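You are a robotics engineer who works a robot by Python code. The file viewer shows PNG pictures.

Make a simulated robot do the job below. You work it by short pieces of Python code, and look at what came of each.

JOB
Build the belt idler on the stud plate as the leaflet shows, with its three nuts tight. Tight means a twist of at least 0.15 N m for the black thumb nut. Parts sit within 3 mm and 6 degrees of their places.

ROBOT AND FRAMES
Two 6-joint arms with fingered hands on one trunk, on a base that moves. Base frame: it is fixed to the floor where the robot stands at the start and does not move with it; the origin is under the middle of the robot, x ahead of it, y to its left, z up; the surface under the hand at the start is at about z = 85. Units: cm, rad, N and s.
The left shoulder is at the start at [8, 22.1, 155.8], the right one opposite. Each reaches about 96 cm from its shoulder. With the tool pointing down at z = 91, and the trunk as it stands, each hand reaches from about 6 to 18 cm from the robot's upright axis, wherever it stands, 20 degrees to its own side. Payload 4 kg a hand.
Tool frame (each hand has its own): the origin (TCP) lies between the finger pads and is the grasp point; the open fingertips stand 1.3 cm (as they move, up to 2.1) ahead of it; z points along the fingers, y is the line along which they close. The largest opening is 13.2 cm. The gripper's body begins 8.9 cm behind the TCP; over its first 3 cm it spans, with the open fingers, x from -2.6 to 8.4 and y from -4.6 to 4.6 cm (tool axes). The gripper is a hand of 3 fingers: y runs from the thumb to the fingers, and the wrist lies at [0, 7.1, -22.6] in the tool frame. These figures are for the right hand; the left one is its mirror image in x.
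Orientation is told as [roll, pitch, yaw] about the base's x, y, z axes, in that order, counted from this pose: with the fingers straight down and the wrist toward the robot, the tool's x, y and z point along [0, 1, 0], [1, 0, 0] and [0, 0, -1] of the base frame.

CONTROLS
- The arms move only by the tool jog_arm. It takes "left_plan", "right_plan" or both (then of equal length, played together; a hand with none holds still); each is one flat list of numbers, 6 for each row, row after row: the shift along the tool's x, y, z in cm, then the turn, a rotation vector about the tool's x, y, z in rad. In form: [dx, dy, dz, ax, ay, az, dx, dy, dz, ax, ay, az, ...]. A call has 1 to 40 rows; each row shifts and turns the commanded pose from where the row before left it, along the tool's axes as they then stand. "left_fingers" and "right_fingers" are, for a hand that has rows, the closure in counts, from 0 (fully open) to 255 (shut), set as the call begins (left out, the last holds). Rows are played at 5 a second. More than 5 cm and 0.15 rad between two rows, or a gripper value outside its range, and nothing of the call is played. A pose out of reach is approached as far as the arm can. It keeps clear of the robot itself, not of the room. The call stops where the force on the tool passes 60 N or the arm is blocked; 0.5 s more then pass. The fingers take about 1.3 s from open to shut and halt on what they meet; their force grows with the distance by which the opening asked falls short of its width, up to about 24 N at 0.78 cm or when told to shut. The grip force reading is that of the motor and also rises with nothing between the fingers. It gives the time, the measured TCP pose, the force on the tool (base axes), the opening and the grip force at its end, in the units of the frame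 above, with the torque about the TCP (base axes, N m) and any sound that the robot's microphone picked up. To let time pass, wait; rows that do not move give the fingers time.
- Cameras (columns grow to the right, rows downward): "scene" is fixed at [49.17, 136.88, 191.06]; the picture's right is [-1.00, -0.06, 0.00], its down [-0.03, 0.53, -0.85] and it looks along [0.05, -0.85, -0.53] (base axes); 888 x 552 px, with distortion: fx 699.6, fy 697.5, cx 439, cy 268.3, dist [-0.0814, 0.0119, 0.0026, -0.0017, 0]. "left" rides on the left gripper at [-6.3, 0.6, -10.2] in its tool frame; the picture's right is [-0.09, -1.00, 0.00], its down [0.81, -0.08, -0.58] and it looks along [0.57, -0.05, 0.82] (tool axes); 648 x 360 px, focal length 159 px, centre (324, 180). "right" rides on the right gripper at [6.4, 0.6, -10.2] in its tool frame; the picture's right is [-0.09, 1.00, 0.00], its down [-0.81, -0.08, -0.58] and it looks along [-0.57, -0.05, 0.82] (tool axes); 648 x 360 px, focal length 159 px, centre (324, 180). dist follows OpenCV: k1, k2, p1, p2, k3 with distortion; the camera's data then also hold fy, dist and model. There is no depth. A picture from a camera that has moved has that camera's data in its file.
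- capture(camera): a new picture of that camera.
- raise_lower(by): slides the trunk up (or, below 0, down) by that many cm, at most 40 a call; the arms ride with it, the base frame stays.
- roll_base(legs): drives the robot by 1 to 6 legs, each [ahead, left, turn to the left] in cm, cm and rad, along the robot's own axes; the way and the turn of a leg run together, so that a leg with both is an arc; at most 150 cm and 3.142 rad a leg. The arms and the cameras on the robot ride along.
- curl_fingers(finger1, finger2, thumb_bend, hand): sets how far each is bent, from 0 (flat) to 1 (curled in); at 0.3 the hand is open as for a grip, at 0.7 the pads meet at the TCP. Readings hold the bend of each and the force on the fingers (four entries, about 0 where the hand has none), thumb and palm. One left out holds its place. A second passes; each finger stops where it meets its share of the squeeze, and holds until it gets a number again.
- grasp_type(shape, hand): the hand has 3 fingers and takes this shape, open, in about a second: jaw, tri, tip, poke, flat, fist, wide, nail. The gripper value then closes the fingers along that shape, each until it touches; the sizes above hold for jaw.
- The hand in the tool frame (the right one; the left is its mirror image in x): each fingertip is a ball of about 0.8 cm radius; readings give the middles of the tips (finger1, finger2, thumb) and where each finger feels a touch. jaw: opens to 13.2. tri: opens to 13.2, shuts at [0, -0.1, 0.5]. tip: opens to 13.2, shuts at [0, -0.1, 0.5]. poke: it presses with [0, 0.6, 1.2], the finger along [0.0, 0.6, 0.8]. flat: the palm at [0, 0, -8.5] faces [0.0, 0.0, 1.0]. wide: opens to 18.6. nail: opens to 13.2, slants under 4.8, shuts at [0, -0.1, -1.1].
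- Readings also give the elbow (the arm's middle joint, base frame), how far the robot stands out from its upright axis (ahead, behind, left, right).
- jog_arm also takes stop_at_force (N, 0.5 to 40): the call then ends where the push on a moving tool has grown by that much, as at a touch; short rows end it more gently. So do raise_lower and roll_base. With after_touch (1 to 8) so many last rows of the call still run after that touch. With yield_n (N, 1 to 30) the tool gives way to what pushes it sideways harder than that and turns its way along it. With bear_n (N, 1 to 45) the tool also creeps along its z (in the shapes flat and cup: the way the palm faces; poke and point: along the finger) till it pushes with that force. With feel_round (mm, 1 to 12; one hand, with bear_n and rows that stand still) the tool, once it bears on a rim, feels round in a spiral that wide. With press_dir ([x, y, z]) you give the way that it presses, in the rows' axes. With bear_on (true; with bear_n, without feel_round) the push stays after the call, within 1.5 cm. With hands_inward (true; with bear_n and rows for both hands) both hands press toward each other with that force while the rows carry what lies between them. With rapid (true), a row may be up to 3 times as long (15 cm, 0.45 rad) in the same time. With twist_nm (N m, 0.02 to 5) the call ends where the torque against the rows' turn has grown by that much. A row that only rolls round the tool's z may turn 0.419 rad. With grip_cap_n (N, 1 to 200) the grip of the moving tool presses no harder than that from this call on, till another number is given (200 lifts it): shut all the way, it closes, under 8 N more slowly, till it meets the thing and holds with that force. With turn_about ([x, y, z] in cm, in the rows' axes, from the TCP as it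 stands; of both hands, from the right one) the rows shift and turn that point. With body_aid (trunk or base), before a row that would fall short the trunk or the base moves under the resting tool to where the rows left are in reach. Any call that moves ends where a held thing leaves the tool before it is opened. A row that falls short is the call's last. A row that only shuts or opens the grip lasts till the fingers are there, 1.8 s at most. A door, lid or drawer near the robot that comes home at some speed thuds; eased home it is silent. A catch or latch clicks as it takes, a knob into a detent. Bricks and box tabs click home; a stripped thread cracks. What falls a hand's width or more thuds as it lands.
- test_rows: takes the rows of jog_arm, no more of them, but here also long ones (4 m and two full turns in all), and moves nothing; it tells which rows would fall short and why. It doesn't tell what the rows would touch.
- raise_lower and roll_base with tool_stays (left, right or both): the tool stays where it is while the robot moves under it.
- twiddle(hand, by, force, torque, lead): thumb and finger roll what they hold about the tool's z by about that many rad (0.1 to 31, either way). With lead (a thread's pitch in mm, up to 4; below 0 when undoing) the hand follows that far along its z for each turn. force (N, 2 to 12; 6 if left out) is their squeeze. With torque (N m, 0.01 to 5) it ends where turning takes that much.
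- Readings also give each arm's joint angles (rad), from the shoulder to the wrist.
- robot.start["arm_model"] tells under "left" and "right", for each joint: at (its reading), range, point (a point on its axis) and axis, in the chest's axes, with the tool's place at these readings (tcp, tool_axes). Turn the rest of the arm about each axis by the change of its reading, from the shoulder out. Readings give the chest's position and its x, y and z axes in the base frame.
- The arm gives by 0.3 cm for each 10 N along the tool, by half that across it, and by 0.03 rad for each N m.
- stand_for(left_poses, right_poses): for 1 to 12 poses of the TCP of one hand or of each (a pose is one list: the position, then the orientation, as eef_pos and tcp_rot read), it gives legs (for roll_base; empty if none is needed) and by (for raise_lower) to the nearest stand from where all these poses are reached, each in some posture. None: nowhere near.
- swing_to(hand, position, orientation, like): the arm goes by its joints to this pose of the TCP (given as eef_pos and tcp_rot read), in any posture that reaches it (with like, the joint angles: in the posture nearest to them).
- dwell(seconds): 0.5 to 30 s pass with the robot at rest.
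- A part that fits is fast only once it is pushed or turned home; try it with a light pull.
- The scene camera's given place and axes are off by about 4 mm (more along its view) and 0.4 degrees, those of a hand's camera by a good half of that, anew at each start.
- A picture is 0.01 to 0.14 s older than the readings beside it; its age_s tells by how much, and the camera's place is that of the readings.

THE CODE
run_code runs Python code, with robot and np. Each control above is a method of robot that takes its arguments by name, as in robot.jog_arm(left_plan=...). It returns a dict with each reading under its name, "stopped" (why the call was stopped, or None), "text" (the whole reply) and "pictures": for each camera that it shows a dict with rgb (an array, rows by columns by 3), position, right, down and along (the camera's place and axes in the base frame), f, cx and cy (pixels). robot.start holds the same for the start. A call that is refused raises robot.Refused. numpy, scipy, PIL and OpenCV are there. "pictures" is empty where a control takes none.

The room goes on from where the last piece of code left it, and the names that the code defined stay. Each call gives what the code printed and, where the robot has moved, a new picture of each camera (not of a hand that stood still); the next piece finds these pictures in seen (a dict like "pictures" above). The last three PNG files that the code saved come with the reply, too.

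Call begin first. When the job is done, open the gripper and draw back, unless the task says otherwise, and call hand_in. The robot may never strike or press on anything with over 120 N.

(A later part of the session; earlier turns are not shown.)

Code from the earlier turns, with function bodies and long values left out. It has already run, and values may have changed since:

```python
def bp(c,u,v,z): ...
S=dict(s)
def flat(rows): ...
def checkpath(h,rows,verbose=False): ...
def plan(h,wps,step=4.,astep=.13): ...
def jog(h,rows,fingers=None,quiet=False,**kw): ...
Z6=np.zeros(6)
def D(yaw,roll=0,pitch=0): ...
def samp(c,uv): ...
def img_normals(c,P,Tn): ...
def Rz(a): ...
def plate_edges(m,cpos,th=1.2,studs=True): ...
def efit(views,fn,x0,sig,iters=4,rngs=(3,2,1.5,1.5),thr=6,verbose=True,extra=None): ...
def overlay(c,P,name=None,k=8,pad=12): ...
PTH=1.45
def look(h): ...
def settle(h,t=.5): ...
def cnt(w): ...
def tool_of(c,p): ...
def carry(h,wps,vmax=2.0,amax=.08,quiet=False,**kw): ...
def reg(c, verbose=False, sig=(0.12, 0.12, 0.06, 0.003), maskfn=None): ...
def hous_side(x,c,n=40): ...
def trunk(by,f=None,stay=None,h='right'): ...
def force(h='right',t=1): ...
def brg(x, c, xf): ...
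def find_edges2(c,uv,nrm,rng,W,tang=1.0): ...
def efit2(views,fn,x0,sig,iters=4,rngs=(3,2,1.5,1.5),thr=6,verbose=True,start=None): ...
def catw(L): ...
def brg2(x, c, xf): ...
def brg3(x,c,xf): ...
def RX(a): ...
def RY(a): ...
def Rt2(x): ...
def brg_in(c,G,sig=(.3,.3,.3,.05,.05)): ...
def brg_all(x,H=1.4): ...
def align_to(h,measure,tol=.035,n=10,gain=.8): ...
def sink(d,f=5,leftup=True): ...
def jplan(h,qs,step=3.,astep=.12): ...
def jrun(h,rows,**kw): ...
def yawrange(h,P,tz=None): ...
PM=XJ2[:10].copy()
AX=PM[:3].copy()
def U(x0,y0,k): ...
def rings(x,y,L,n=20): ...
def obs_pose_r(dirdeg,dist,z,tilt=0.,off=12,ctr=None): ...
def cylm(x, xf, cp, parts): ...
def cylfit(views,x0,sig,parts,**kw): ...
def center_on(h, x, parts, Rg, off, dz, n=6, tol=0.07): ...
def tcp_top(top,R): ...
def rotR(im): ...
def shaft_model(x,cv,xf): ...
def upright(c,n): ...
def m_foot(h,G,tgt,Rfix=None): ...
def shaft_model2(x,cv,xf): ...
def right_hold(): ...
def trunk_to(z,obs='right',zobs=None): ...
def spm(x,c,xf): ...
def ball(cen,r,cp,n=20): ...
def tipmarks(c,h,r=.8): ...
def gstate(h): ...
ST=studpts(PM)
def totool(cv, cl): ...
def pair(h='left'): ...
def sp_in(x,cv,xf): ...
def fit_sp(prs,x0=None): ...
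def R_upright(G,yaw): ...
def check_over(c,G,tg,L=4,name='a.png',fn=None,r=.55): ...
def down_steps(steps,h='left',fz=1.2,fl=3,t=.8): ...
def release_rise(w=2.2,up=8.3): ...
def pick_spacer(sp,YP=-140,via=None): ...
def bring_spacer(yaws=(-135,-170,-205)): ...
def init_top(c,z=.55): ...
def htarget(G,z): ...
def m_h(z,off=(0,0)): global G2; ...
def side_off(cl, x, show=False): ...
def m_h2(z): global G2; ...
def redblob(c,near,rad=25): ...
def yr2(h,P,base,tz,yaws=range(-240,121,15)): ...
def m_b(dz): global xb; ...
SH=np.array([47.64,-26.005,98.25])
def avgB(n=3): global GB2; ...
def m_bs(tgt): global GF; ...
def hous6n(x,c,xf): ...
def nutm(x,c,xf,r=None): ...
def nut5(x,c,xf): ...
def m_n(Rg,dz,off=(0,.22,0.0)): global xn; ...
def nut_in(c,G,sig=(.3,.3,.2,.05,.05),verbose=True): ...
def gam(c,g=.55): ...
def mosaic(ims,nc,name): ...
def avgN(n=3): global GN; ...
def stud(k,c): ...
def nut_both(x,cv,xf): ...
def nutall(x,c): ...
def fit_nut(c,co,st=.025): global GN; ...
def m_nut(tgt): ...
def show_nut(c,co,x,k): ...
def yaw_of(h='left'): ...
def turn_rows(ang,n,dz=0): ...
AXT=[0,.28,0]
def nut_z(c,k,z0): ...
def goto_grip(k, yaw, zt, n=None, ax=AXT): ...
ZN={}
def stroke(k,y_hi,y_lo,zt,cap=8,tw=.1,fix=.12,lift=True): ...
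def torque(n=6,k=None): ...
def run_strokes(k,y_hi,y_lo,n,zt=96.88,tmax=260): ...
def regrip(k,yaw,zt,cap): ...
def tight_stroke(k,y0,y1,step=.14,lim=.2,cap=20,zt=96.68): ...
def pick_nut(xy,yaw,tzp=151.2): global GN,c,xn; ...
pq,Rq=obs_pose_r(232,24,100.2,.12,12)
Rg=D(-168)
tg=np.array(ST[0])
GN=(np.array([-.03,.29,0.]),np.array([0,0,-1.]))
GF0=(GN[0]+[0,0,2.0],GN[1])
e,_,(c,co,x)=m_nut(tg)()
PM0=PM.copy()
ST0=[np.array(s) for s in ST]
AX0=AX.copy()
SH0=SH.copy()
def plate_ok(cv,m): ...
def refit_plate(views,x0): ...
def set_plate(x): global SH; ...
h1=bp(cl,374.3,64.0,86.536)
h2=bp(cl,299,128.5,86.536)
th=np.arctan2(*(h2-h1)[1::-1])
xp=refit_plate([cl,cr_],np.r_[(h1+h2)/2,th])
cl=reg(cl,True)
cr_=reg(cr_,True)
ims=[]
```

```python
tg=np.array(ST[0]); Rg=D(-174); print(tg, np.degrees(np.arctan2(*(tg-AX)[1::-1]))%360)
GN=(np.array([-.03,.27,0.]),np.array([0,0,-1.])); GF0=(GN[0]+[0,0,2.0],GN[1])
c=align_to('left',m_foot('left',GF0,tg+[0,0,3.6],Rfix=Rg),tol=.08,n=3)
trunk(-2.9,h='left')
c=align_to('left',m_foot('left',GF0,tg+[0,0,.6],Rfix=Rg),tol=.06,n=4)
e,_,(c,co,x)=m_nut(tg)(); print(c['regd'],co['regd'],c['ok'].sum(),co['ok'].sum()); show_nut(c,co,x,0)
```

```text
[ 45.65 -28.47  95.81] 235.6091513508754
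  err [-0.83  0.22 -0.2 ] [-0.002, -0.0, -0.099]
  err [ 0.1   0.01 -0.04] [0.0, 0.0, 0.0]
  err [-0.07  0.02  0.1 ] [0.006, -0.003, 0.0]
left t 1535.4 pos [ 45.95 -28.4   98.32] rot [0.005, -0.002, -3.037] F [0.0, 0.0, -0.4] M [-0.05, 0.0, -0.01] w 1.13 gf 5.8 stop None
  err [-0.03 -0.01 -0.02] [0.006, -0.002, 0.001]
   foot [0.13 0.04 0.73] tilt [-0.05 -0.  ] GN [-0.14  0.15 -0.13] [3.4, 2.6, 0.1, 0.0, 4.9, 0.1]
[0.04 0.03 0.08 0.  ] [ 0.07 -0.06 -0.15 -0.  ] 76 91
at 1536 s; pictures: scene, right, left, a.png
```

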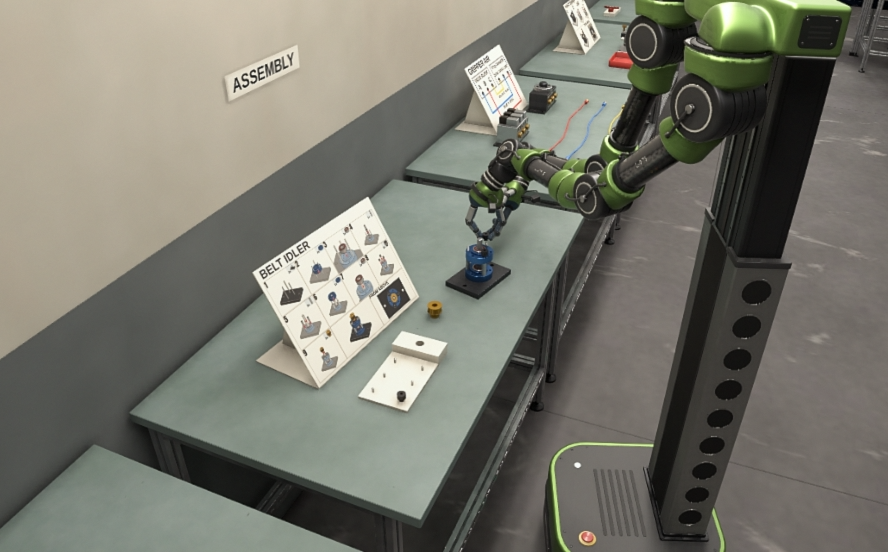

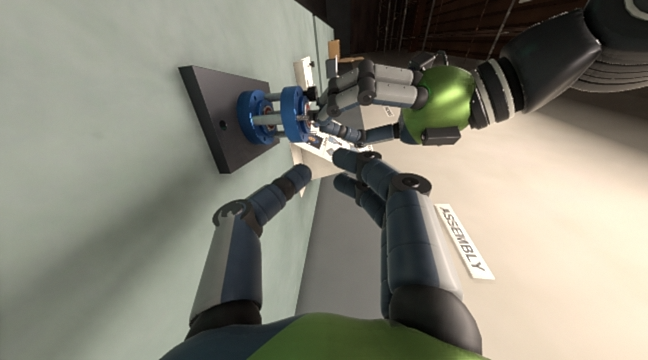

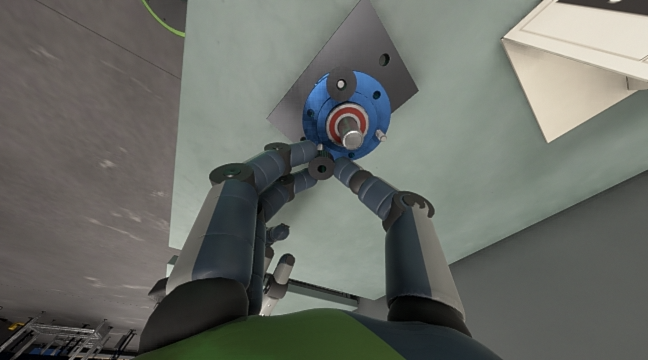

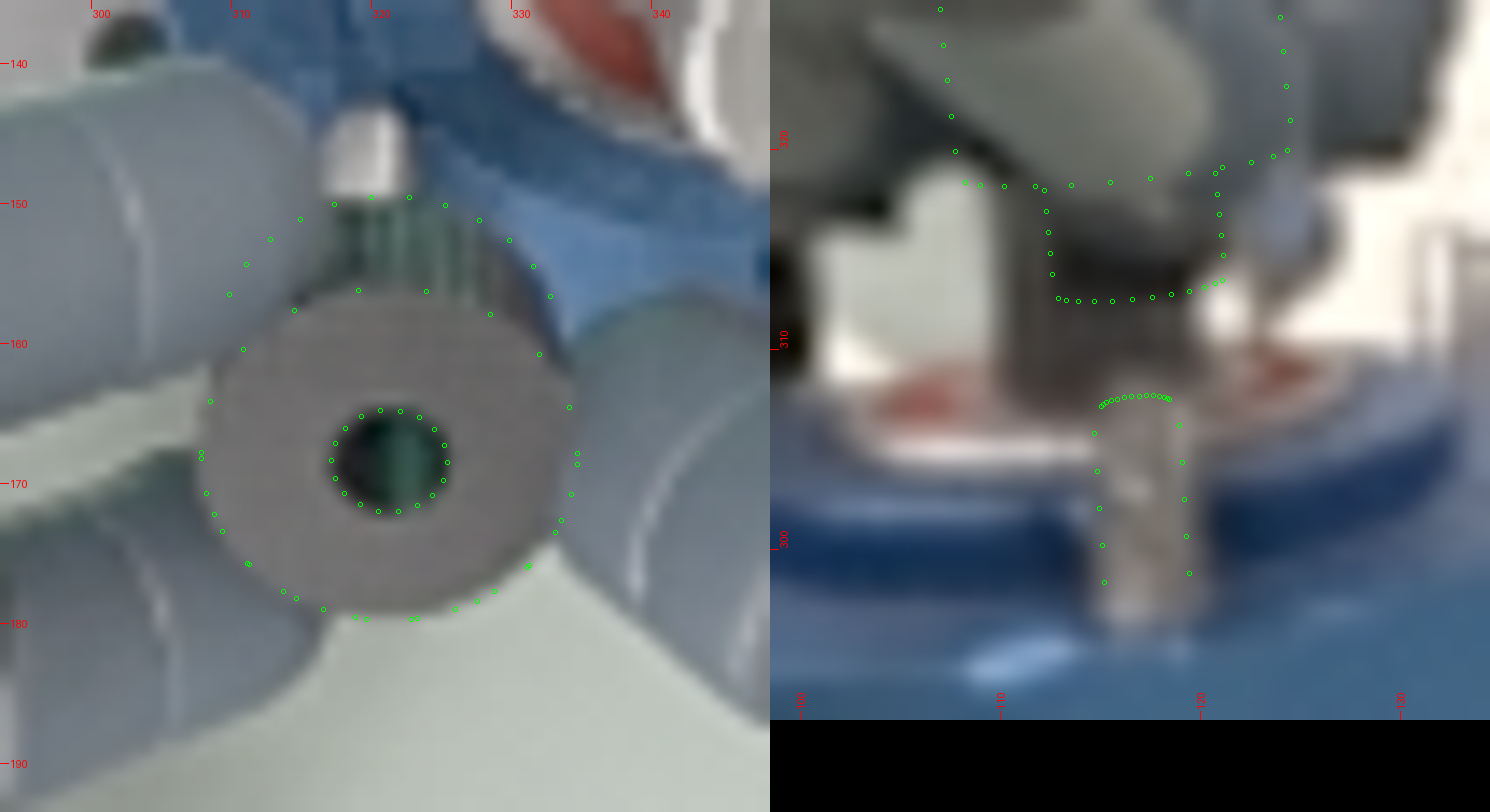

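```python
for az in (210,215,220):
    pq,Rq=obs_pose_r(az,24,99.2,.12,12); rows=plan('right',[(pq,Rq)]); print(az,pq,checkpath('right',rows),robot.test_rows(right_plan=flat(rows))['text'][:80])
pq,Rq=obs_pose_r(215,24.5,99.2,.12,12); carry('right',[(pq,Rq)],vmax=1.2,quiet=True)
e,_,(c,co,x)=m_nut(tg)(); print(c['regd'],co['regd'],c['ok'].sum(),co['ok'].sum()); show_nut(c,co,x,0)
```

```text
210 [ 38.31 -35.86  97.38] (np.float64(0.0), np.float64(0.25), array([ 1.09, -0.15,  0.  ,  1.58,  0.72, -1.64, -1.85])) every row is in reach
right fingertips at the last pose, as now bent (base frame
215 [ 39.21 -36.61  97.38] (np.float64(0.0), np.float64(0.25), array([ 1.06, -0.07,  0.  ,  1.51,  0.71, -1.68, -1.89])) every row is in reach
right fingertips at the last pose, as now bent (base frame
220 [ 40.18 -37.28  97.38] (np.float64(0.0), np.float64(0.25), array([ 1.03,  0.  ,  0.  ,  1.43,  0.7 , -1.71, -1.94])) every row is in reach
right fingertips at the last pose, as now bent (base frame
   foot [0.1  0.06 0.78] tilt [-0.03 -0.03] GN [-0.13  0.23 -0.16] [3.8, 2.8, 0.0, 0.0, 5.5, 0.1]
[0.05 0.03 0.07 0.  ] [-0.09 -0.13 -0.22 -0.  ] 76 87
at 1539 s; pictures: scene, right, a.png
```

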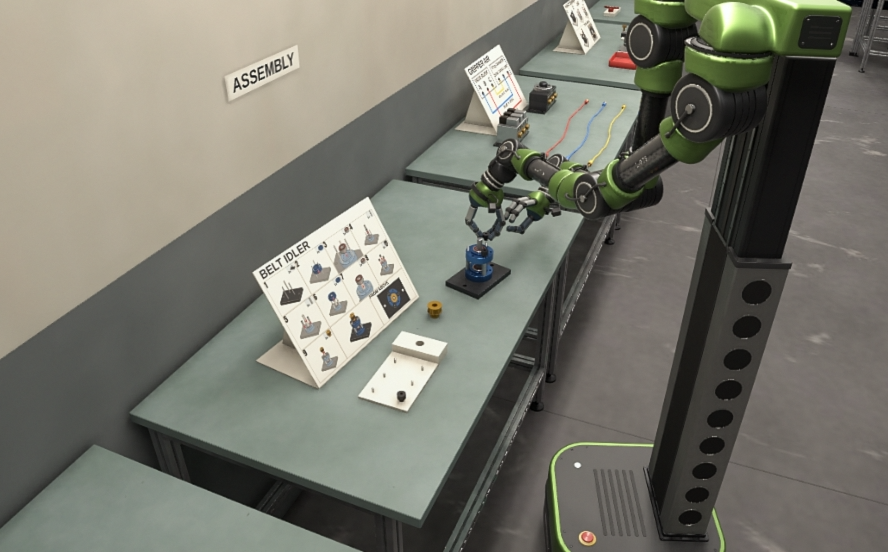

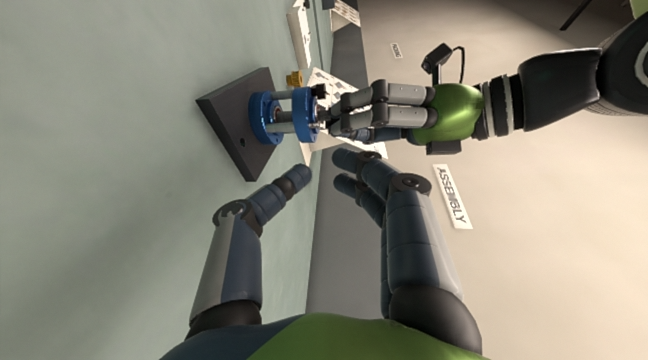

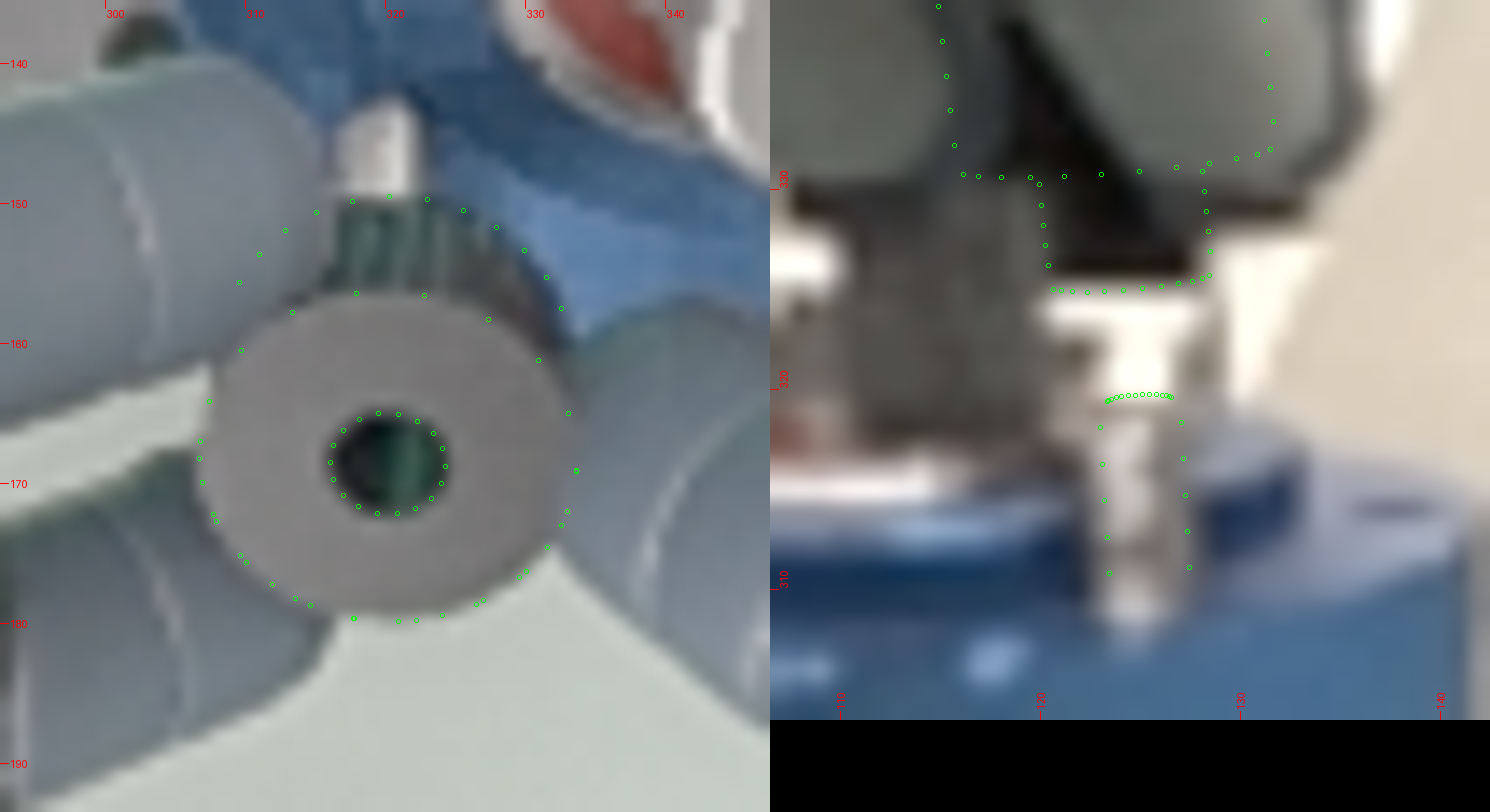

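```python
c,co,x=align_to('left',m_nut(tg+[.01,.005,.5]),tol=.04,n=10)
ok=down_steps([.3,.15,.15,.15,.2,.2,.1,.1,.1,.1,.1],'left',fz=.6,fl=1.6)
e,_,(c,co,x)=m_nut(tg)(); gstate('left'); show_nut(c,co,x,0)
```

```text
foot [0.1  0.08 0.79] tilt [-0.03 -0.03] GN [-0.14  0.24 -0.17] [3.8, 2.8, 0.0, 0.0, 5.4, 0.0]
  err [-0.09 -0.07 -0.29] 
   foot [0.   0.02 0.54] tilt [-0.04 -0.03] GN [-0.14  0.22 -0.09] [3.8, 2.8, 0.0, 0.0, 5.4, 0.0]
  err [ 0.01 -0.02 -0.04] 
  down 0.30 z 97.80 F [ 0.01  0.11 -0.28] [3.8, 2.9, 0.0, 0.0, 5.4, 0.0]  []
  down 0.45 z 97.72 F [-0.07  0.12 -0.08] [4.3, 1.9, 0.0, 0.0, 5.0, 0.0]  []
  down 0.60 z 97.57 F [ 0.18  0.13 -0.49] [4.3, 1.9, 0.1, 0.0, 5.1, 0.1]  []
  down 0.75 z 97.44 F [ 0.13 -0.27 -0.11] [4.3, 1.9, 0.1, 0.1, 5.1, 0.0]  []
  down 0.95 z 97.33 F [-0.34 -0.19 -0.53] [3.7, 2.4, 0.1, 0.0, 5.0, 0.0]  []
  down 1.15 z 97.15 F [-0.32 -0.02 -0.16] [3.6, 2.5, 0.0, 0.1, 4.9, 0.0]  []
  down 1.25 z 97.13 F [ 0.28  0.29 -0.23] [3.8, 2.4, 0.1, 0.0, 4.9, 0.0]  []
  down 1.35 z 96.87 F [ 0.2  -0.22 -0.42] [3.7, 2.3, 0.1, 0.1, 4.9, 0.0]  []
  down 1.45 z 96.75 F [0.25 0.75 0.1 ] [3.9, 2.2, 0.0, 0.1, 5.2, 0.0]  []
  down 1.55 z 96.71 F [-0.04  1.07  1.52] [4.2, 2.3, 0.0, 0.1, 5.2, 0.1]  []
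   foot [-0.08  0.01 -1.01] tilt [-0.01  0.03] GN [-0.11  0.22 -0.09] [4.2, 2.3, 0.1, 0.0, 5.1, 0.0]
   tips [[-1.17, 1.49, 0.56], [1.2, 1.2, 0.58], [-0.04, -1.49, 0.43]] F [4.2, 2.3, 0.1, 0.0, 5.1, 0.0] gf 5.6 w 0.96 touch [[-0.77, 0.94, 0.51], [0.57, 0.86, 0.6], [-0.09, -0.66, 0.38]]
at 1556 s; pictures: scene, right, left, a.png
```

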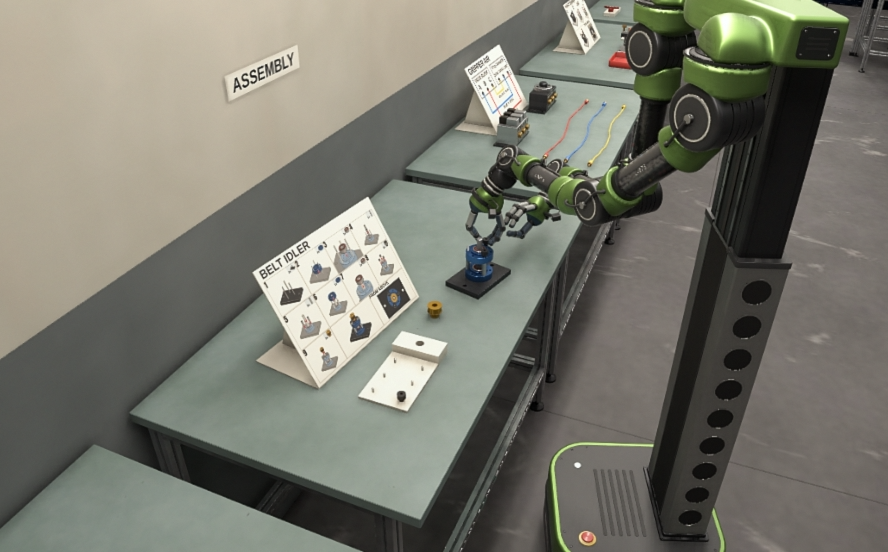

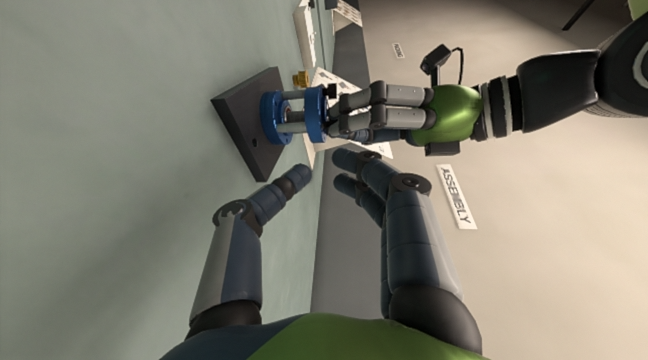

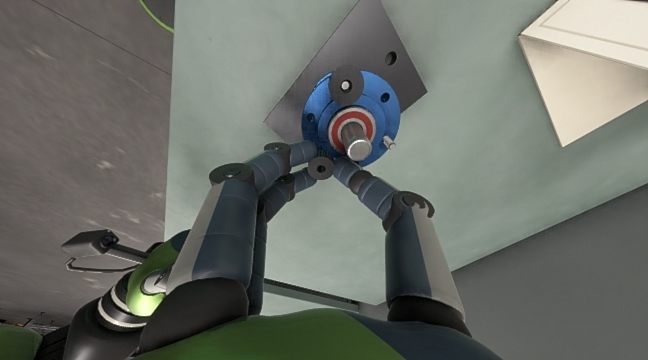

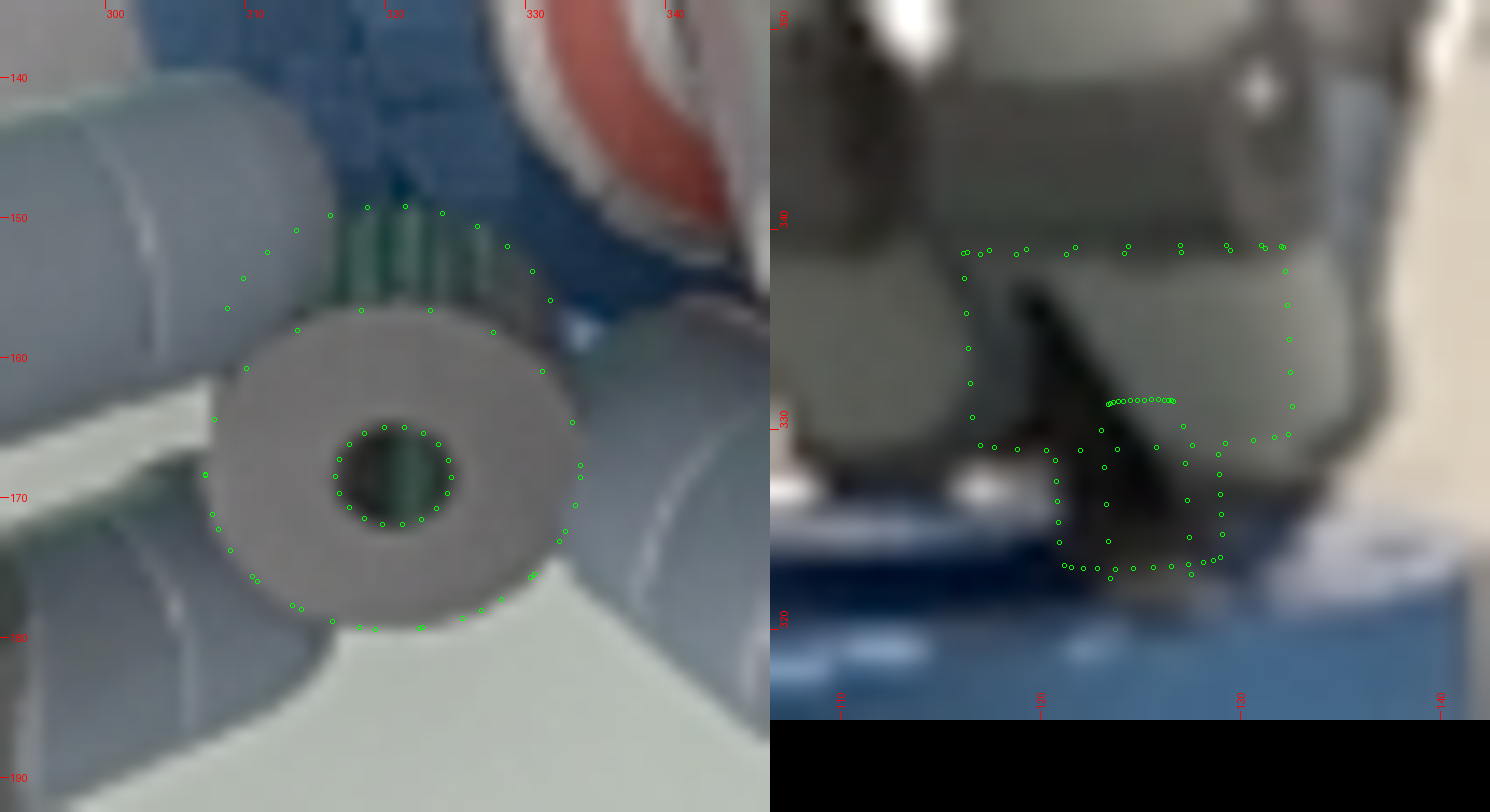

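```python
print(robot.test_rows(left_plan=flat(turn_rows(np.radians(45),6)))['text'][:80],checkpath('left',turn_rows(np.radians(45),6)))
r=jog('left',turn_rows(np.radians(44),6)+[Z6],turn_about=AXT,twist_nm=.1); torque(2)
ZN[0]=96.78
def check_plate(c=None):
    c=c or look('left'); m=PM.copy(); x=PM[:4].copy()
    for it in range(2):
        m[:4]=x; o=plate_ok(c,m)
        def fn(x,cv,xf):
            m=PM.copy(); m[:4]=x; P,Tn=plate_edges(m,cv['position'],PTH); return P[o],Tn[o]
        x=efit([c],fn,x,[.5,.5,.05,.1],iters=2,rngs=(4,2),verbose=False)
    print('   plate check: shift',np.round(x[:2]-PM[:2],2),'turn deg %.2f'%np.degrees(x[3]-PM[3]),'n',o.sum()); return x
run_strokes(0,-168,-218,8); check_plate()
```

```text
every row is in reach
left fingertips at the last pose, as now bent (base frame) (np.float64(0.0), np.float64(0.19), array([-0.95,  0.52,  0.  ,  1.11, -0.2 , -0.96, -2.81]))
left t 1558.0 pos [ 45.73 -28.8   96.66] rot [0.005, 0.004, 2.476] F [0.9, 0.5, 0.2] M [0.01, 0.0, 0.03] w 1.06 gf 5.8 stop None
   F [0.52 0.18 0.15] M [0.015, 0.005, 0.025] about stud 0.026 Mz list [0.01, 0.04] [4.5, 3.7, 0.1, 0.1, 6.5, 0.0]
t1567 ztop 96.791 e [ 0.02 -0.03 -0.08] reg [0.088, 0.046, 0.0] grip [3.3, 2.7, 4.6] F0 [-1.8, -0.1, 1.0] | yaw 142 z 96.67 F [0.4, 0.9, 0.2] Mz 0.04 4.9  
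t1574 ztop 96.804 e [-0.06  0.04 -0.05] reg [-0.021, -0.107, -0.001] grip [2.4, 2.7, 4.5] F0 [-0.3, -1.4, -1.0] | yaw 142 z 96.61 F [-1.7, -2.3, 0.0] Mz 0.04 6.5  
t1583 ztop 96.791 e [ 0.    0.1  -0.07] reg [0.042, -0.084, 0.001] grip [2.8, 3.4, 3.7] F0 [-1.7, -0.4, 0.2] | yaw 142 z 96.70 F [-4.0, -1.6, -0.1] Mz 0.0 5.7  
t1590 ztop 96.756 e [ 0.05 -0.02  0.11] reg [-0.004, -0.048, -0.0] grip [4.1, 3.0, 7.7] F0 [1.0, -0.2, -0.2] | yaw 142 z 96.90 F [0.1, 0.4, 0.0] Mz 0.01 6.4  
t1598 ztop 96.748 e [0.01 0.01 0.01] reg [-0.051, -0.107, 0.001] grip [2.3, 2.2, 4.7] F0 [1.1, 0.1, -0.5] | yaw 142 z 96.69 F [2.4, -1.1, 0.2] Mz 0.01 7.5  
t1606 ztop 96.731 e [ 0.05 -0.02  0.  ] reg [0.034, 0.02, 0.001] grip [4.6, 4.4, 6.9] F0 [-1.2, -0.4, 0.1] | yaw 142 z 96.74 F [-3.9, -1.2, 0.1] Mz 0.02 5.8  
t1614 ztop 96.727 e [-0.01  0.08  0.1 ] reg [0.081, -0.03, 0.001] grip [2.5, 2.8, 4.6] F0 [-0.5, -0.6, -0.9] | yaw 142 z 96.78 F [-1.8, -2.7, 0.0] Mz 0.08 7.2  
   F [-1.38 -3.16  0.05] M [0.01, 0.01, 0.04] about stud 0.031 Mz list [0.05, 0.02, 0.05] [3.3, 5.4, 0.0, 0.0, 7.2, 0.1]
t1623 ztop 96.729 e [-0.   -0.04 -0.06] reg [0.205, -0.051, 0.002] grip [2.9, 2.7, 4.7] F0 [-0.3, -0.9, 0.6] | yaw 142 z 96.74 F [-2.2, -1.1, 0.2] Mz 0.03 4.7  
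   plate check: shift [ 0.04 -0.15] turn deg 0.10 n 38
at 1623 s; pictures: scene, left
```

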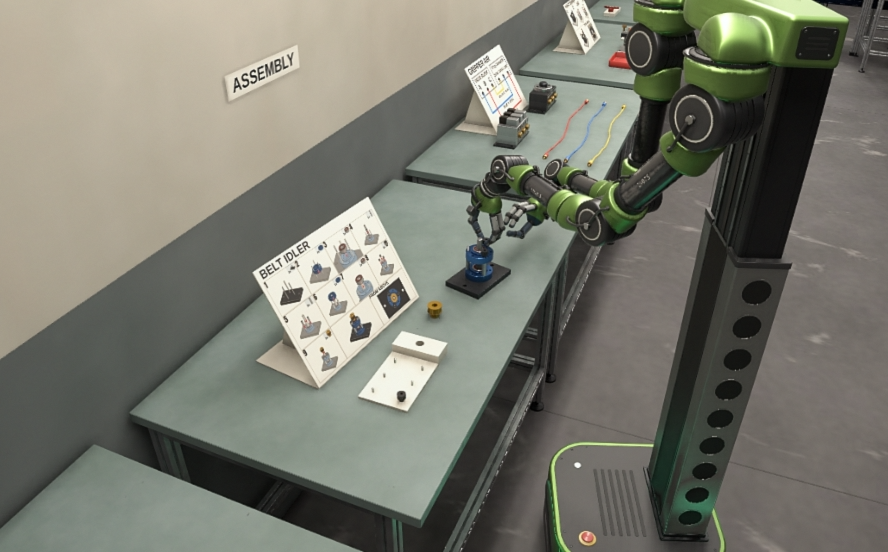

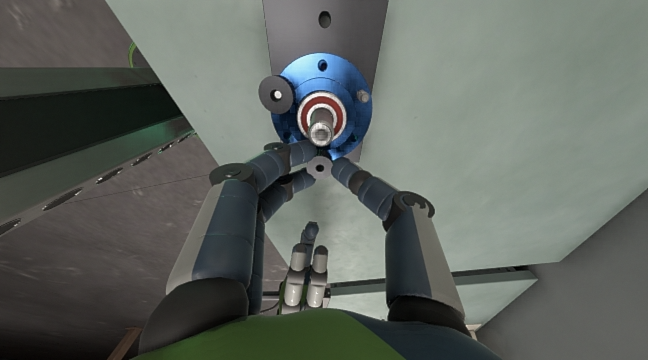

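```python
run_strokes(0,-168,-218,11,tmax=280)
```

```text
t1630 ztop 96.696 e [-0.1  -0.01  0.04] reg [0.032, -0.134, 0.0] grip [2.9, 2.6, 5.0] F0 [1.3, -0.9, -0.4] | yaw 142 z 96.81 F [-2.8, -3.5, 0.0] Mz 0.01 6.5  
t1639 ztop 96.670 e [ 0.11 -0.04 -0.05] reg [0.09, -0.056, 0.002] grip [3.2, 3.8, 6.5] F0 [-0.1, 0.1, 0.2] | yaw 142 z 96.74 F [-0.6, 1.3, 0.1] Mz 0.01 4.0  
t1647 ztop 96.665 e [ 0.04 -0.05 -0.  ] reg [0.042, -0.031, 0.0] grip [3.2, 2.7, 4.8] F0 [-0.7, -0.9, -0.4] | yaw 142 z 96.72 F [-2.0, 1.8, 0.8] Mz -0.01 5.7  
t1654 ztop 96.656 e [-0.   -0.03  0.11] reg [0.035, 0.014, 0.001] grip [3.1, 3.0, 4.4] F0 [-0.5, 0.6, 0.8] | yaw 142 z 96.95 F [-1.0, -0.2, 0.2] Mz 0.01 6.1  
t1663 ztop 96.660 e [0.02 0.08 0.05] reg [0.077, -0.071, 0.001] grip [4.3, 4.4, 6.9] F0 [-1.5, -1.1, -0.3] | yaw 142 z 96.84 F [-1.2, -3.1, 0.0] Mz 0.03 8.2  
t1671 ztop 96.628 e [ 0.02 -0.09  0.04] reg [0.108, -0.083, 0.002] grip [4.0, 3.8, 7.1] F0 [-0.4, -1.0, -0.1] | yaw 142 z 96.85 F [-0.4, 0.1, -1.1] Mz 0.07 6.8  
   F [-1.25  0.12  0.04] M [0.013, 0.043, 0.017] about stud 0.014 Mz list [0.01, 0.02, 0.02] [4.7, 5.5, 0.0, 0.0, 6.4, 0.0]
t1681 ztop 96.612 e [0.06 0.03 0.  ] reg [-0.033, -0.05, -0.002] grip [3.7, 3.1, 5.2] F0 [-0.5, 0.0, 0.3] | yaw 142 z 96.82 F [-1.4, -0.6, 0.2] Mz 0.04 4.6  
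t1688 ztop 96.593 e [-0.1   0.01  0.03] reg [0.002, -0.121, 0.002] grip [5.0, 3.4, 6.2] F0 [-1.8, -0.4, 0.1] | yaw 142 z 96.75 F [-4.1, -0.8, -0.5] Mz 0.03 6.2  
t1696 ztop 96.578 e [-0.03  0.04  0.02] reg [-0.009, 0.066, 0.001] grip [3.6, 2.5, 4.8] F0 [-1.7, -0.6, -0.3] | yaw 142 z 96.69 F [-4.1, -0.5, 0.0] Mz 0.02 6.1  
t1705 ztop 96.586 e [-0.03  0.01 -0.02] reg [0.107, -0.02, -0.001] grip [2.7, 2.9, 3.6] F0 [-0.6, -0.4, 0.4] | yaw 142 z 96.86 F [-3.8, -3.1, -1.8] Mz 0.05 5.1  
t1714 ztop 96.584 e [-0.08  0.06  0.03] reg [0.019, -0.005, 0.0] grip [3.5, 3.5, 4.8] F0 [-2.2, -0.2, -0.1] | yaw 142 z 96.81 F [-1.3, -0.9, 0.3] Mz 0.05 6.7
at 1714 s; pictures: scene
```

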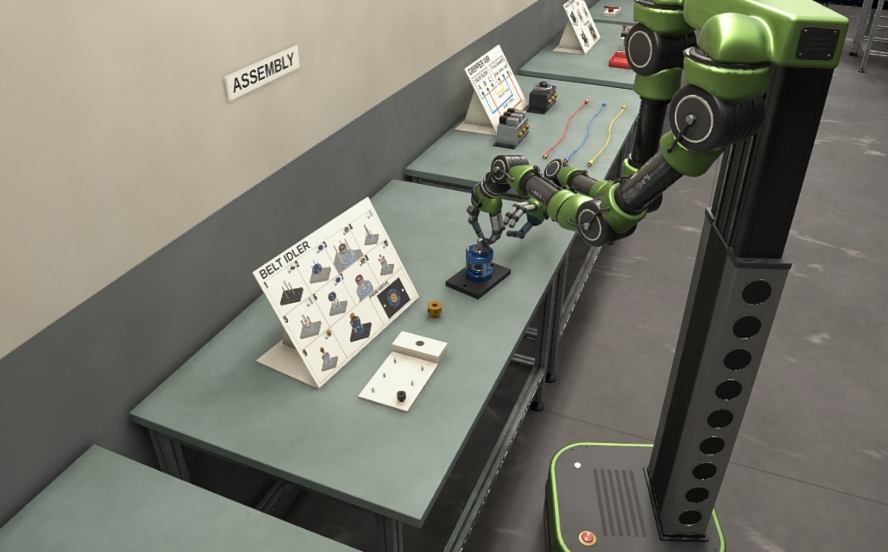

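```python
run_strokes(0,-168,-218,11,zt=96.85,tmax=280); check_plate(look('right'))
```

```text
t1722 ztop 96.565 e [-0.07 -0.05  0.04] reg [0.051, -0.014, 0.001] grip [2.5, 2.1, 4.9] F0 [0.1, 0.3, 0.1] | yaw 142 z 96.84 F [-3.7, -2.6, 1.0] Mz 0.0 6.6  
t1731 ztop 96.531 e [ 0.04 -0.01 -0.03] reg [0.082, -0.06, 0.001] grip [3.3, 2.3, 4.1] F0 [-1.3, 1.3, -0.1] | yaw 142 z 96.62 F [-2.8, 0.6, -0.1] Mz 0.0 5.3  
t1739 ztop 96.539 e [-0.01 -0.07  0.04] reg [0.073, -0.005, 0.001] grip [3.8, 2.4, 5.3] F0 [-0.5, -0.3, 0.5] | yaw 142 z 96.75 F [0.4, -0.8, -0.3] Mz 0.04 7.5  
t1747 ztop 96.524 e [-0.02  0.01 -0.06] reg [-0.035, -0.037, 0.001] grip [4.8, 4.9, 6.1] F0 [-2.3, -0.1, 0.0] | yaw 142 z 96.74 F [-2.3, 0.5, 0.1] Mz 0.03 7.0  
t1756 ztop 96.518 e [-0.    0.05 -0.01] reg [-0.008, -0.01, 0.001] grip [3.2, 2.3, 5.5] F0 [0.7, 0.0, 0.7] | yaw 142 z 96.73 F [-0.1, -2.6, 0.1] Mz 0.04 7.7  
t1764 ztop 96.511 e [-0.04  0.02 -0.05] reg [-0.056, 0.061, -0.001] grip [5.0, 3.3, 6.6] F0 [-1.2, 0.4, 0.1] | yaw 142 z 96.74 F [-2.2, -0.1, -0.1] Mz 0.03 5.8  
t1772 ztop 96.478 e [ 0.05 -0.01 -0.01] reg [0.02, -0.107, 0.001] grip [5.0, 4.0, 6.4] F0 [-1.7, -0.4, -0.5] | yaw 142 z 96.71 F [-4.1, -0.2, 0.2] Mz 0.03 5.4  
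t1781 ztop 96.483 e [-0.03  0.06 -0.06] reg [-0.095, -0.008, -0.001] grip [5.1, 2.8, 5.7] F0 [-1.5, -0.8, -0.5] | yaw 142 z 96.72 F [-2.5, -1.2, 0.3] Mz 0.0 6.5  
t1789 ztop 96.460 e [ 0.03 -0.02 -0.07] reg [0.072, -0.054, 0.001] grip [3.2, 3.0, 4.5] F0 [-1.2, 0.6, 0.1] | yaw 142 z 96.74 F [-0.7, -1.8, -0.9] Mz 0.02 6.8  
t1796 ztop 96.444 e [0.08 0.04 0.02] reg [0.01, 0.062, -0.001] grip [5.3, 5.2, 8.3] F0 [-0.9, 0.5, 0.5] | yaw 142 z 96.77 F [1.2, 1.2, -0.9] Mz 0.04 7.9  
   plate check: shift [-0.14 -0.04] turn deg -0.09 n 88
at 1796 s; pictures: scene
```

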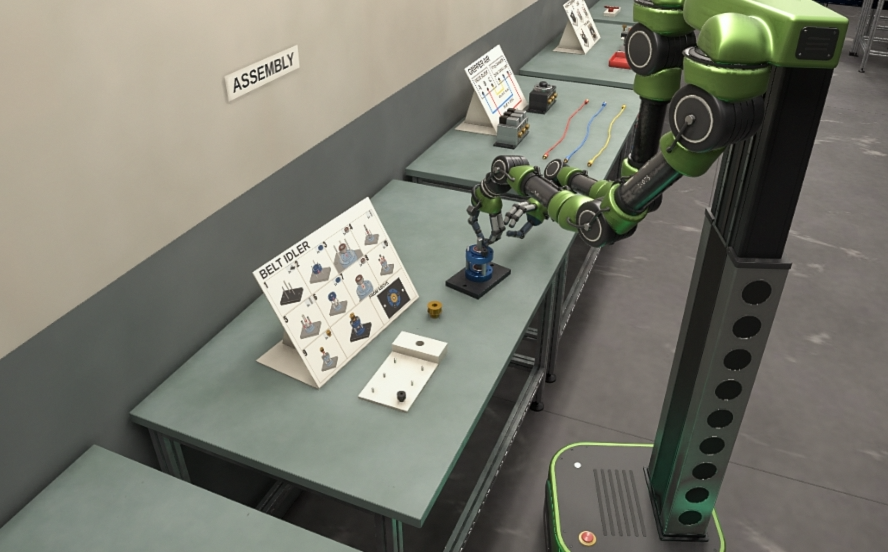

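```python
run_strokes(0,-168,-218,9,zt=96.83,tmax=280); check_plate(look('right'))
```

```text
t1804 ztop 96.448 e [-0.   -0.01  0.  ] reg [0.026, -0.025, -0.001] grip [3.4, 3.9, 5.6] F0 [-1.6, -0.4, -0.5] | yaw 142 z 96.62 F [-2.9, -3.0, 0.1] Mz 0.08 5.7  
   F [-3.13 -3.5   0.04] M [-0.013, 0.017, 0.077] about stud 0.063 Mz list [0.07, 0.1, 0.06] [3.1, 7.5, 0.0, 0.0, 5.6, 0.1]
TORQUE
   plate check: shift [-0.13 -0.03] turn deg -0.07 n 88
at 1806 s; pictures: scene
```

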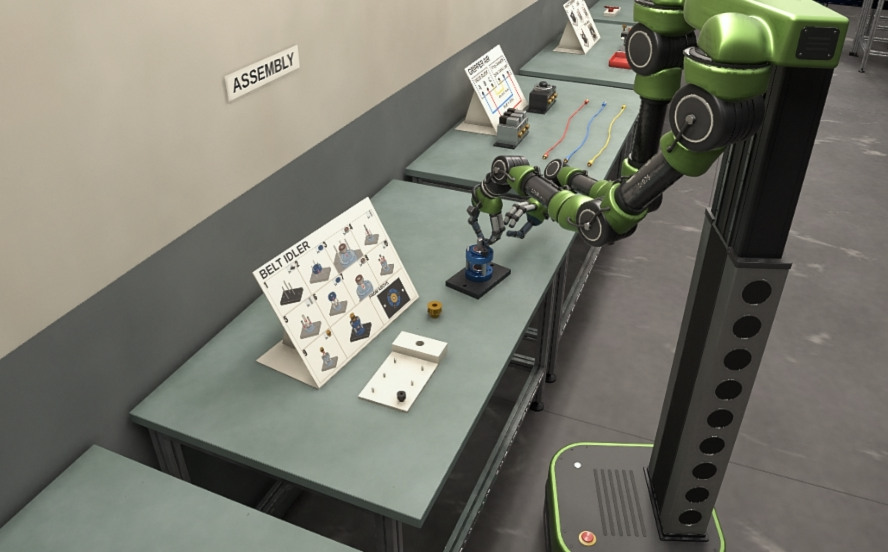

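```python
def regrip(k,yaw,zt,cap):
    jog('left',[Z6,[0,0,-.25,0,0,0]],fingers=cnt(2.6),quiet=True)
    goto_grip(k,yaw,zt+.2)
    for j in range(4):
        goto_grip(k,yaw,zt); c=reg(settle('left')); e=tool_of(c,np.r_[ST[k][:2],zt])-AXT
        if np.linalg.norm(e[:2])<.08 and abs(e[2])<.06: break
    print('e',np.round(e,2),'regd',np.round(c['regd'],3),'ztop',nut_z(c,k,96.42),S['left_finger forces'])
    jog('left',[Z6]*3,fingers=255,grip_cap_n=7,quiet=True)
    jog('left',[Z6]*4,fingers=255,grip_cap_n=cap,quiet=True); gstate('left'); return torque(2)
def tight_stroke(k,y0,y1,step=.14,lim=.2,cap=20,zt=96.62):
    regrip(k,y0,zt,cap); x0=check_plate(look('right')); best=0
    n=int(round(np.radians(y0-y1)/step)); step=np.radians(y0-y1)/n
    for i in range(n):
        r=jog('left',turn_rows(step,2)+[Z6],turn_about=AXT,quiet=True); print('yaw %.1f'%yaw_of(),r['stopped'] or '',r.get('heard') or '',r['left_moment'][2],'w',S['left_gripper_width']); M=torque(3); best=max(best,M)
        if M>.1:
            x=check_plate(look('right'))
            if abs(x[3]-x0[3])>.008: print('PLATE TURNS'); break
        if M>lim or M<best-.06: break
    gstate('left'); return best
M=tight_stroke(0,-171,-218,cap=20)
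```

```text
e [ 0.04 -0.04 -0.04] regd [ 0.1  -0.1   0.14  0.  ] ztop 96.4468799340754 [0.0, 0.0, 0.0, 0.1, 0.0, 0.0]
   tips [[-1.24, 1.36, 0.53], [1.17, 1.31, 0.49], [0.07, -1.35, 0.34]] F [6.9, 6.7, 0.1, 0.1, 11.8, 0.0] gf 14.3 w 1.11 touch [[-0.72, 1.03, 0.47], [0.76, 0.91, 0.5], [0.09, -0.65, 0.41]]
   F [-0.86  0.73  0.07] M [-0.02, 0.035, 0.0] about stud 0.002 Mz list [-0.01, 0.01] [7.1, 6.6, 0.1, 0.0, 11.9, 0.0]
   plate check: shift [-0.14 -0.03] turn deg -0.07 n 89
yaw -178.8   0.04 w 1.11
   F [-1.09 -1.05  0.1 ] M [0.007, 0.02, 0.017] about stud 0.013 Mz list [0.02, 0.02, 0.01] [8.3, 7.8, 0.0, 0.0, 12.1, 0.0]
yaw 173.2   0.09 w 1.13
   F [ 2.92 -3.11  0.03] M [0.017, 0.013, 0.1] about stud 0.094 Mz list [0.11, 0.1, 0.09] [9.4, 10.0, 0.0, 0.0, 18.7, 0.0]
yaw 165.6   0.06 w 1.12
   F [ 2.51 -0.73 -0.01] M [0.0, 0.023, 0.11] about stud 0.111 Mz list [0.13, 0.1, 0.1] [10.9, 9.5, 0.0, 0.1, 18.9, 0.1]
   plate check: shift [-0.14 -0.03] turn deg -0.09 n 88
yaw 158.1   0.09 w 1.07
   F [ 1.65  0.18 -0.19] M [0.007, -0.01, -0.013] about stud -0.011 Mz list [-0.03, -0.02, 0.01] [10.1, 6.4, 0.0, 0.0, 11.3, 0.0]
   tips [[-1.24, 1.07, 0.5], [1.18, 0.84, 0.37], [0.02, -1.1, 0.31]] F [10.1, 6.4, 0.0, 0.0, 11.3, 0.0] gf 14.1 w 0.84 touch [[-0.83, 0.91, 0.52], [0.82, 0.79, 0.79], [0.02, -0.73, 0.26]]
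at 1826 s; pictures: scene, left
```

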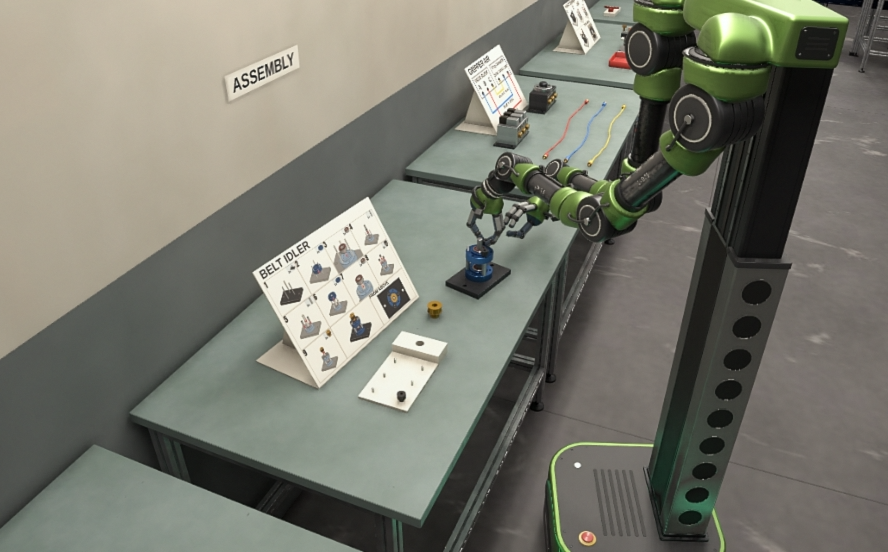

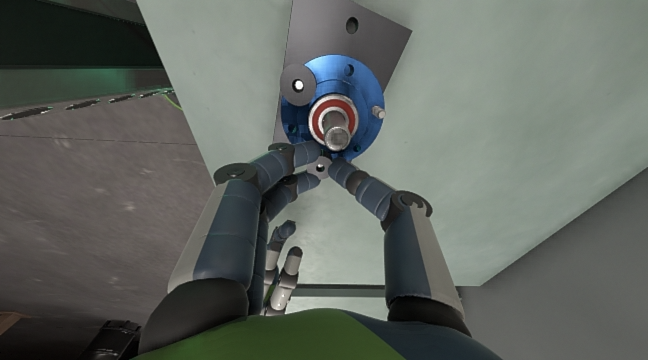

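```python
def regrip(k,yaw,zt,cap):
    jog('left',[Z6,[0,0,-.25,0,0,0]],fingers=cnt(2.6),quiet=True)
    goto_grip(k,yaw,zt+.2)
    for j in range(4):
        goto_grip(k,yaw,zt); c=reg(settle('left')); e=tool_of(c,np.r_[ST[k][:2],zt])-AXT
        if np.linalg.norm(e[:2])<.08 and abs(e[2])<.06: break
    print('e',np.round(e,2),'regd',np.round(c['regd'],3),'ztop',nut_z(c,k,96.42),S['left_finger forces'])
    jog('left',[Z6]*6,fingers=255,grip_cap_n=cap,quiet=True); gstate('left'); return torque(2)
M=tight_stroke(0,-171,-218,cap=200,zt=96.58)
```

```text
e [-0.    0.03  0.06] regd [ 0.14 -0.03 -0.   -0.  ] ztop 96.42893736709625 [0.0, 0.1, 0.0, 0.0, 0.1, 0.0]
   tips [[-1.22, 1.42, 0.46], [1.23, 1.16, 0.52], [-0.04, -1.07, 0.34]] F [12.7, 11.4, 0.0, 0.1, 21.3, 0.0] gf 24.0 w 1.07 touch [[-0.79, 1.15, 0.49], [0.72, 0.9, 0.48], [-0.12, -0.65, 0.29]]
   F [ 0.46 -2.82  0.18] M [-0.015, 0.04, 0.005] about stud -0.003 Mz list [0.02, -0.01] [12.7, 11.5, 0.0, 0.1, 21.3, 0.0]
   plate check: shift [-0.15 -0.04] turn deg -0.08 n 89
yaw -178.6   0.13 w 1.06
   F [ 0.29 -3.76 -0.04] M [-0.023, 0.047, 0.117] about stud 0.106 Mz list [0.11, 0.15, 0.09] [13.4, 16.5, 0.1, 0.0, 22.2, 0.0]
   plate check: shift [-0.14 -0.03] turn deg -0.08 n 90
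yaw 173.7   0.19 w 1.06
   F [-1.12 -3.07 -0.03] M [-0.017, 0.027, 0.187] about stud 0.177 Mz list [0.21, 0.16, 0.19] [14.3, 18.5, 0.0, 0.1, 21.9, 0.0]
   plate check: shift [-0.14 -0.03] turn deg -0.08 n 87
yaw 166.0   0.13 w 1.07
   F [-2.45 -2.69 -0.2 ] M [-0.047, 0.043, 0.14] about stud 0.130 Mz list [0.14, 0.14, 0.14] [15.2, 19.0, 0.0, 0.1, 21.6, 0.1]
   plate check: shift [-0.15 -0.03] turn deg -0.08 n 86
yaw 157.7   0.1 w 1.08
   F [-1.2  -4.4   0.08] M [-0.01, 0.007, 0.153] about stud 0.141 Mz list [0.14, 0.18, 0.14] [14.7, 20.6, 0.0, 0.1, 23.0, 0.1]
   plate check: shift [-0.14 -0.03] turn deg -0.07 n 89
yaw 150.1   0.13 w 1.09
   F [-4.41 -3.06  0.11] M [-0.023, 0.05, 0.117] about stud 0.102 Mz list [0.12, 0.13, 0.1] [15.7, 20.6, 0.0, 0.0, 21.7, 0.0]
   plate check: shift [-0.13 -0.03] turn deg -0.08 n 84
   tips [[-1.19, 1.52, 0.36], [1.25, 1.18, 0.49], [-0.04, -1.07, 0.34]] F [15.7, 20.6, 0.0, 0.0, 21.7, 0.0] gf 24.2 w 1.09 touch [[-0.81, 1.1, 0.41], [0.72, 0.9, 0.51], [-0.02, -0.59, 0.31]]
at 1848 s; pictures: scene, left
```

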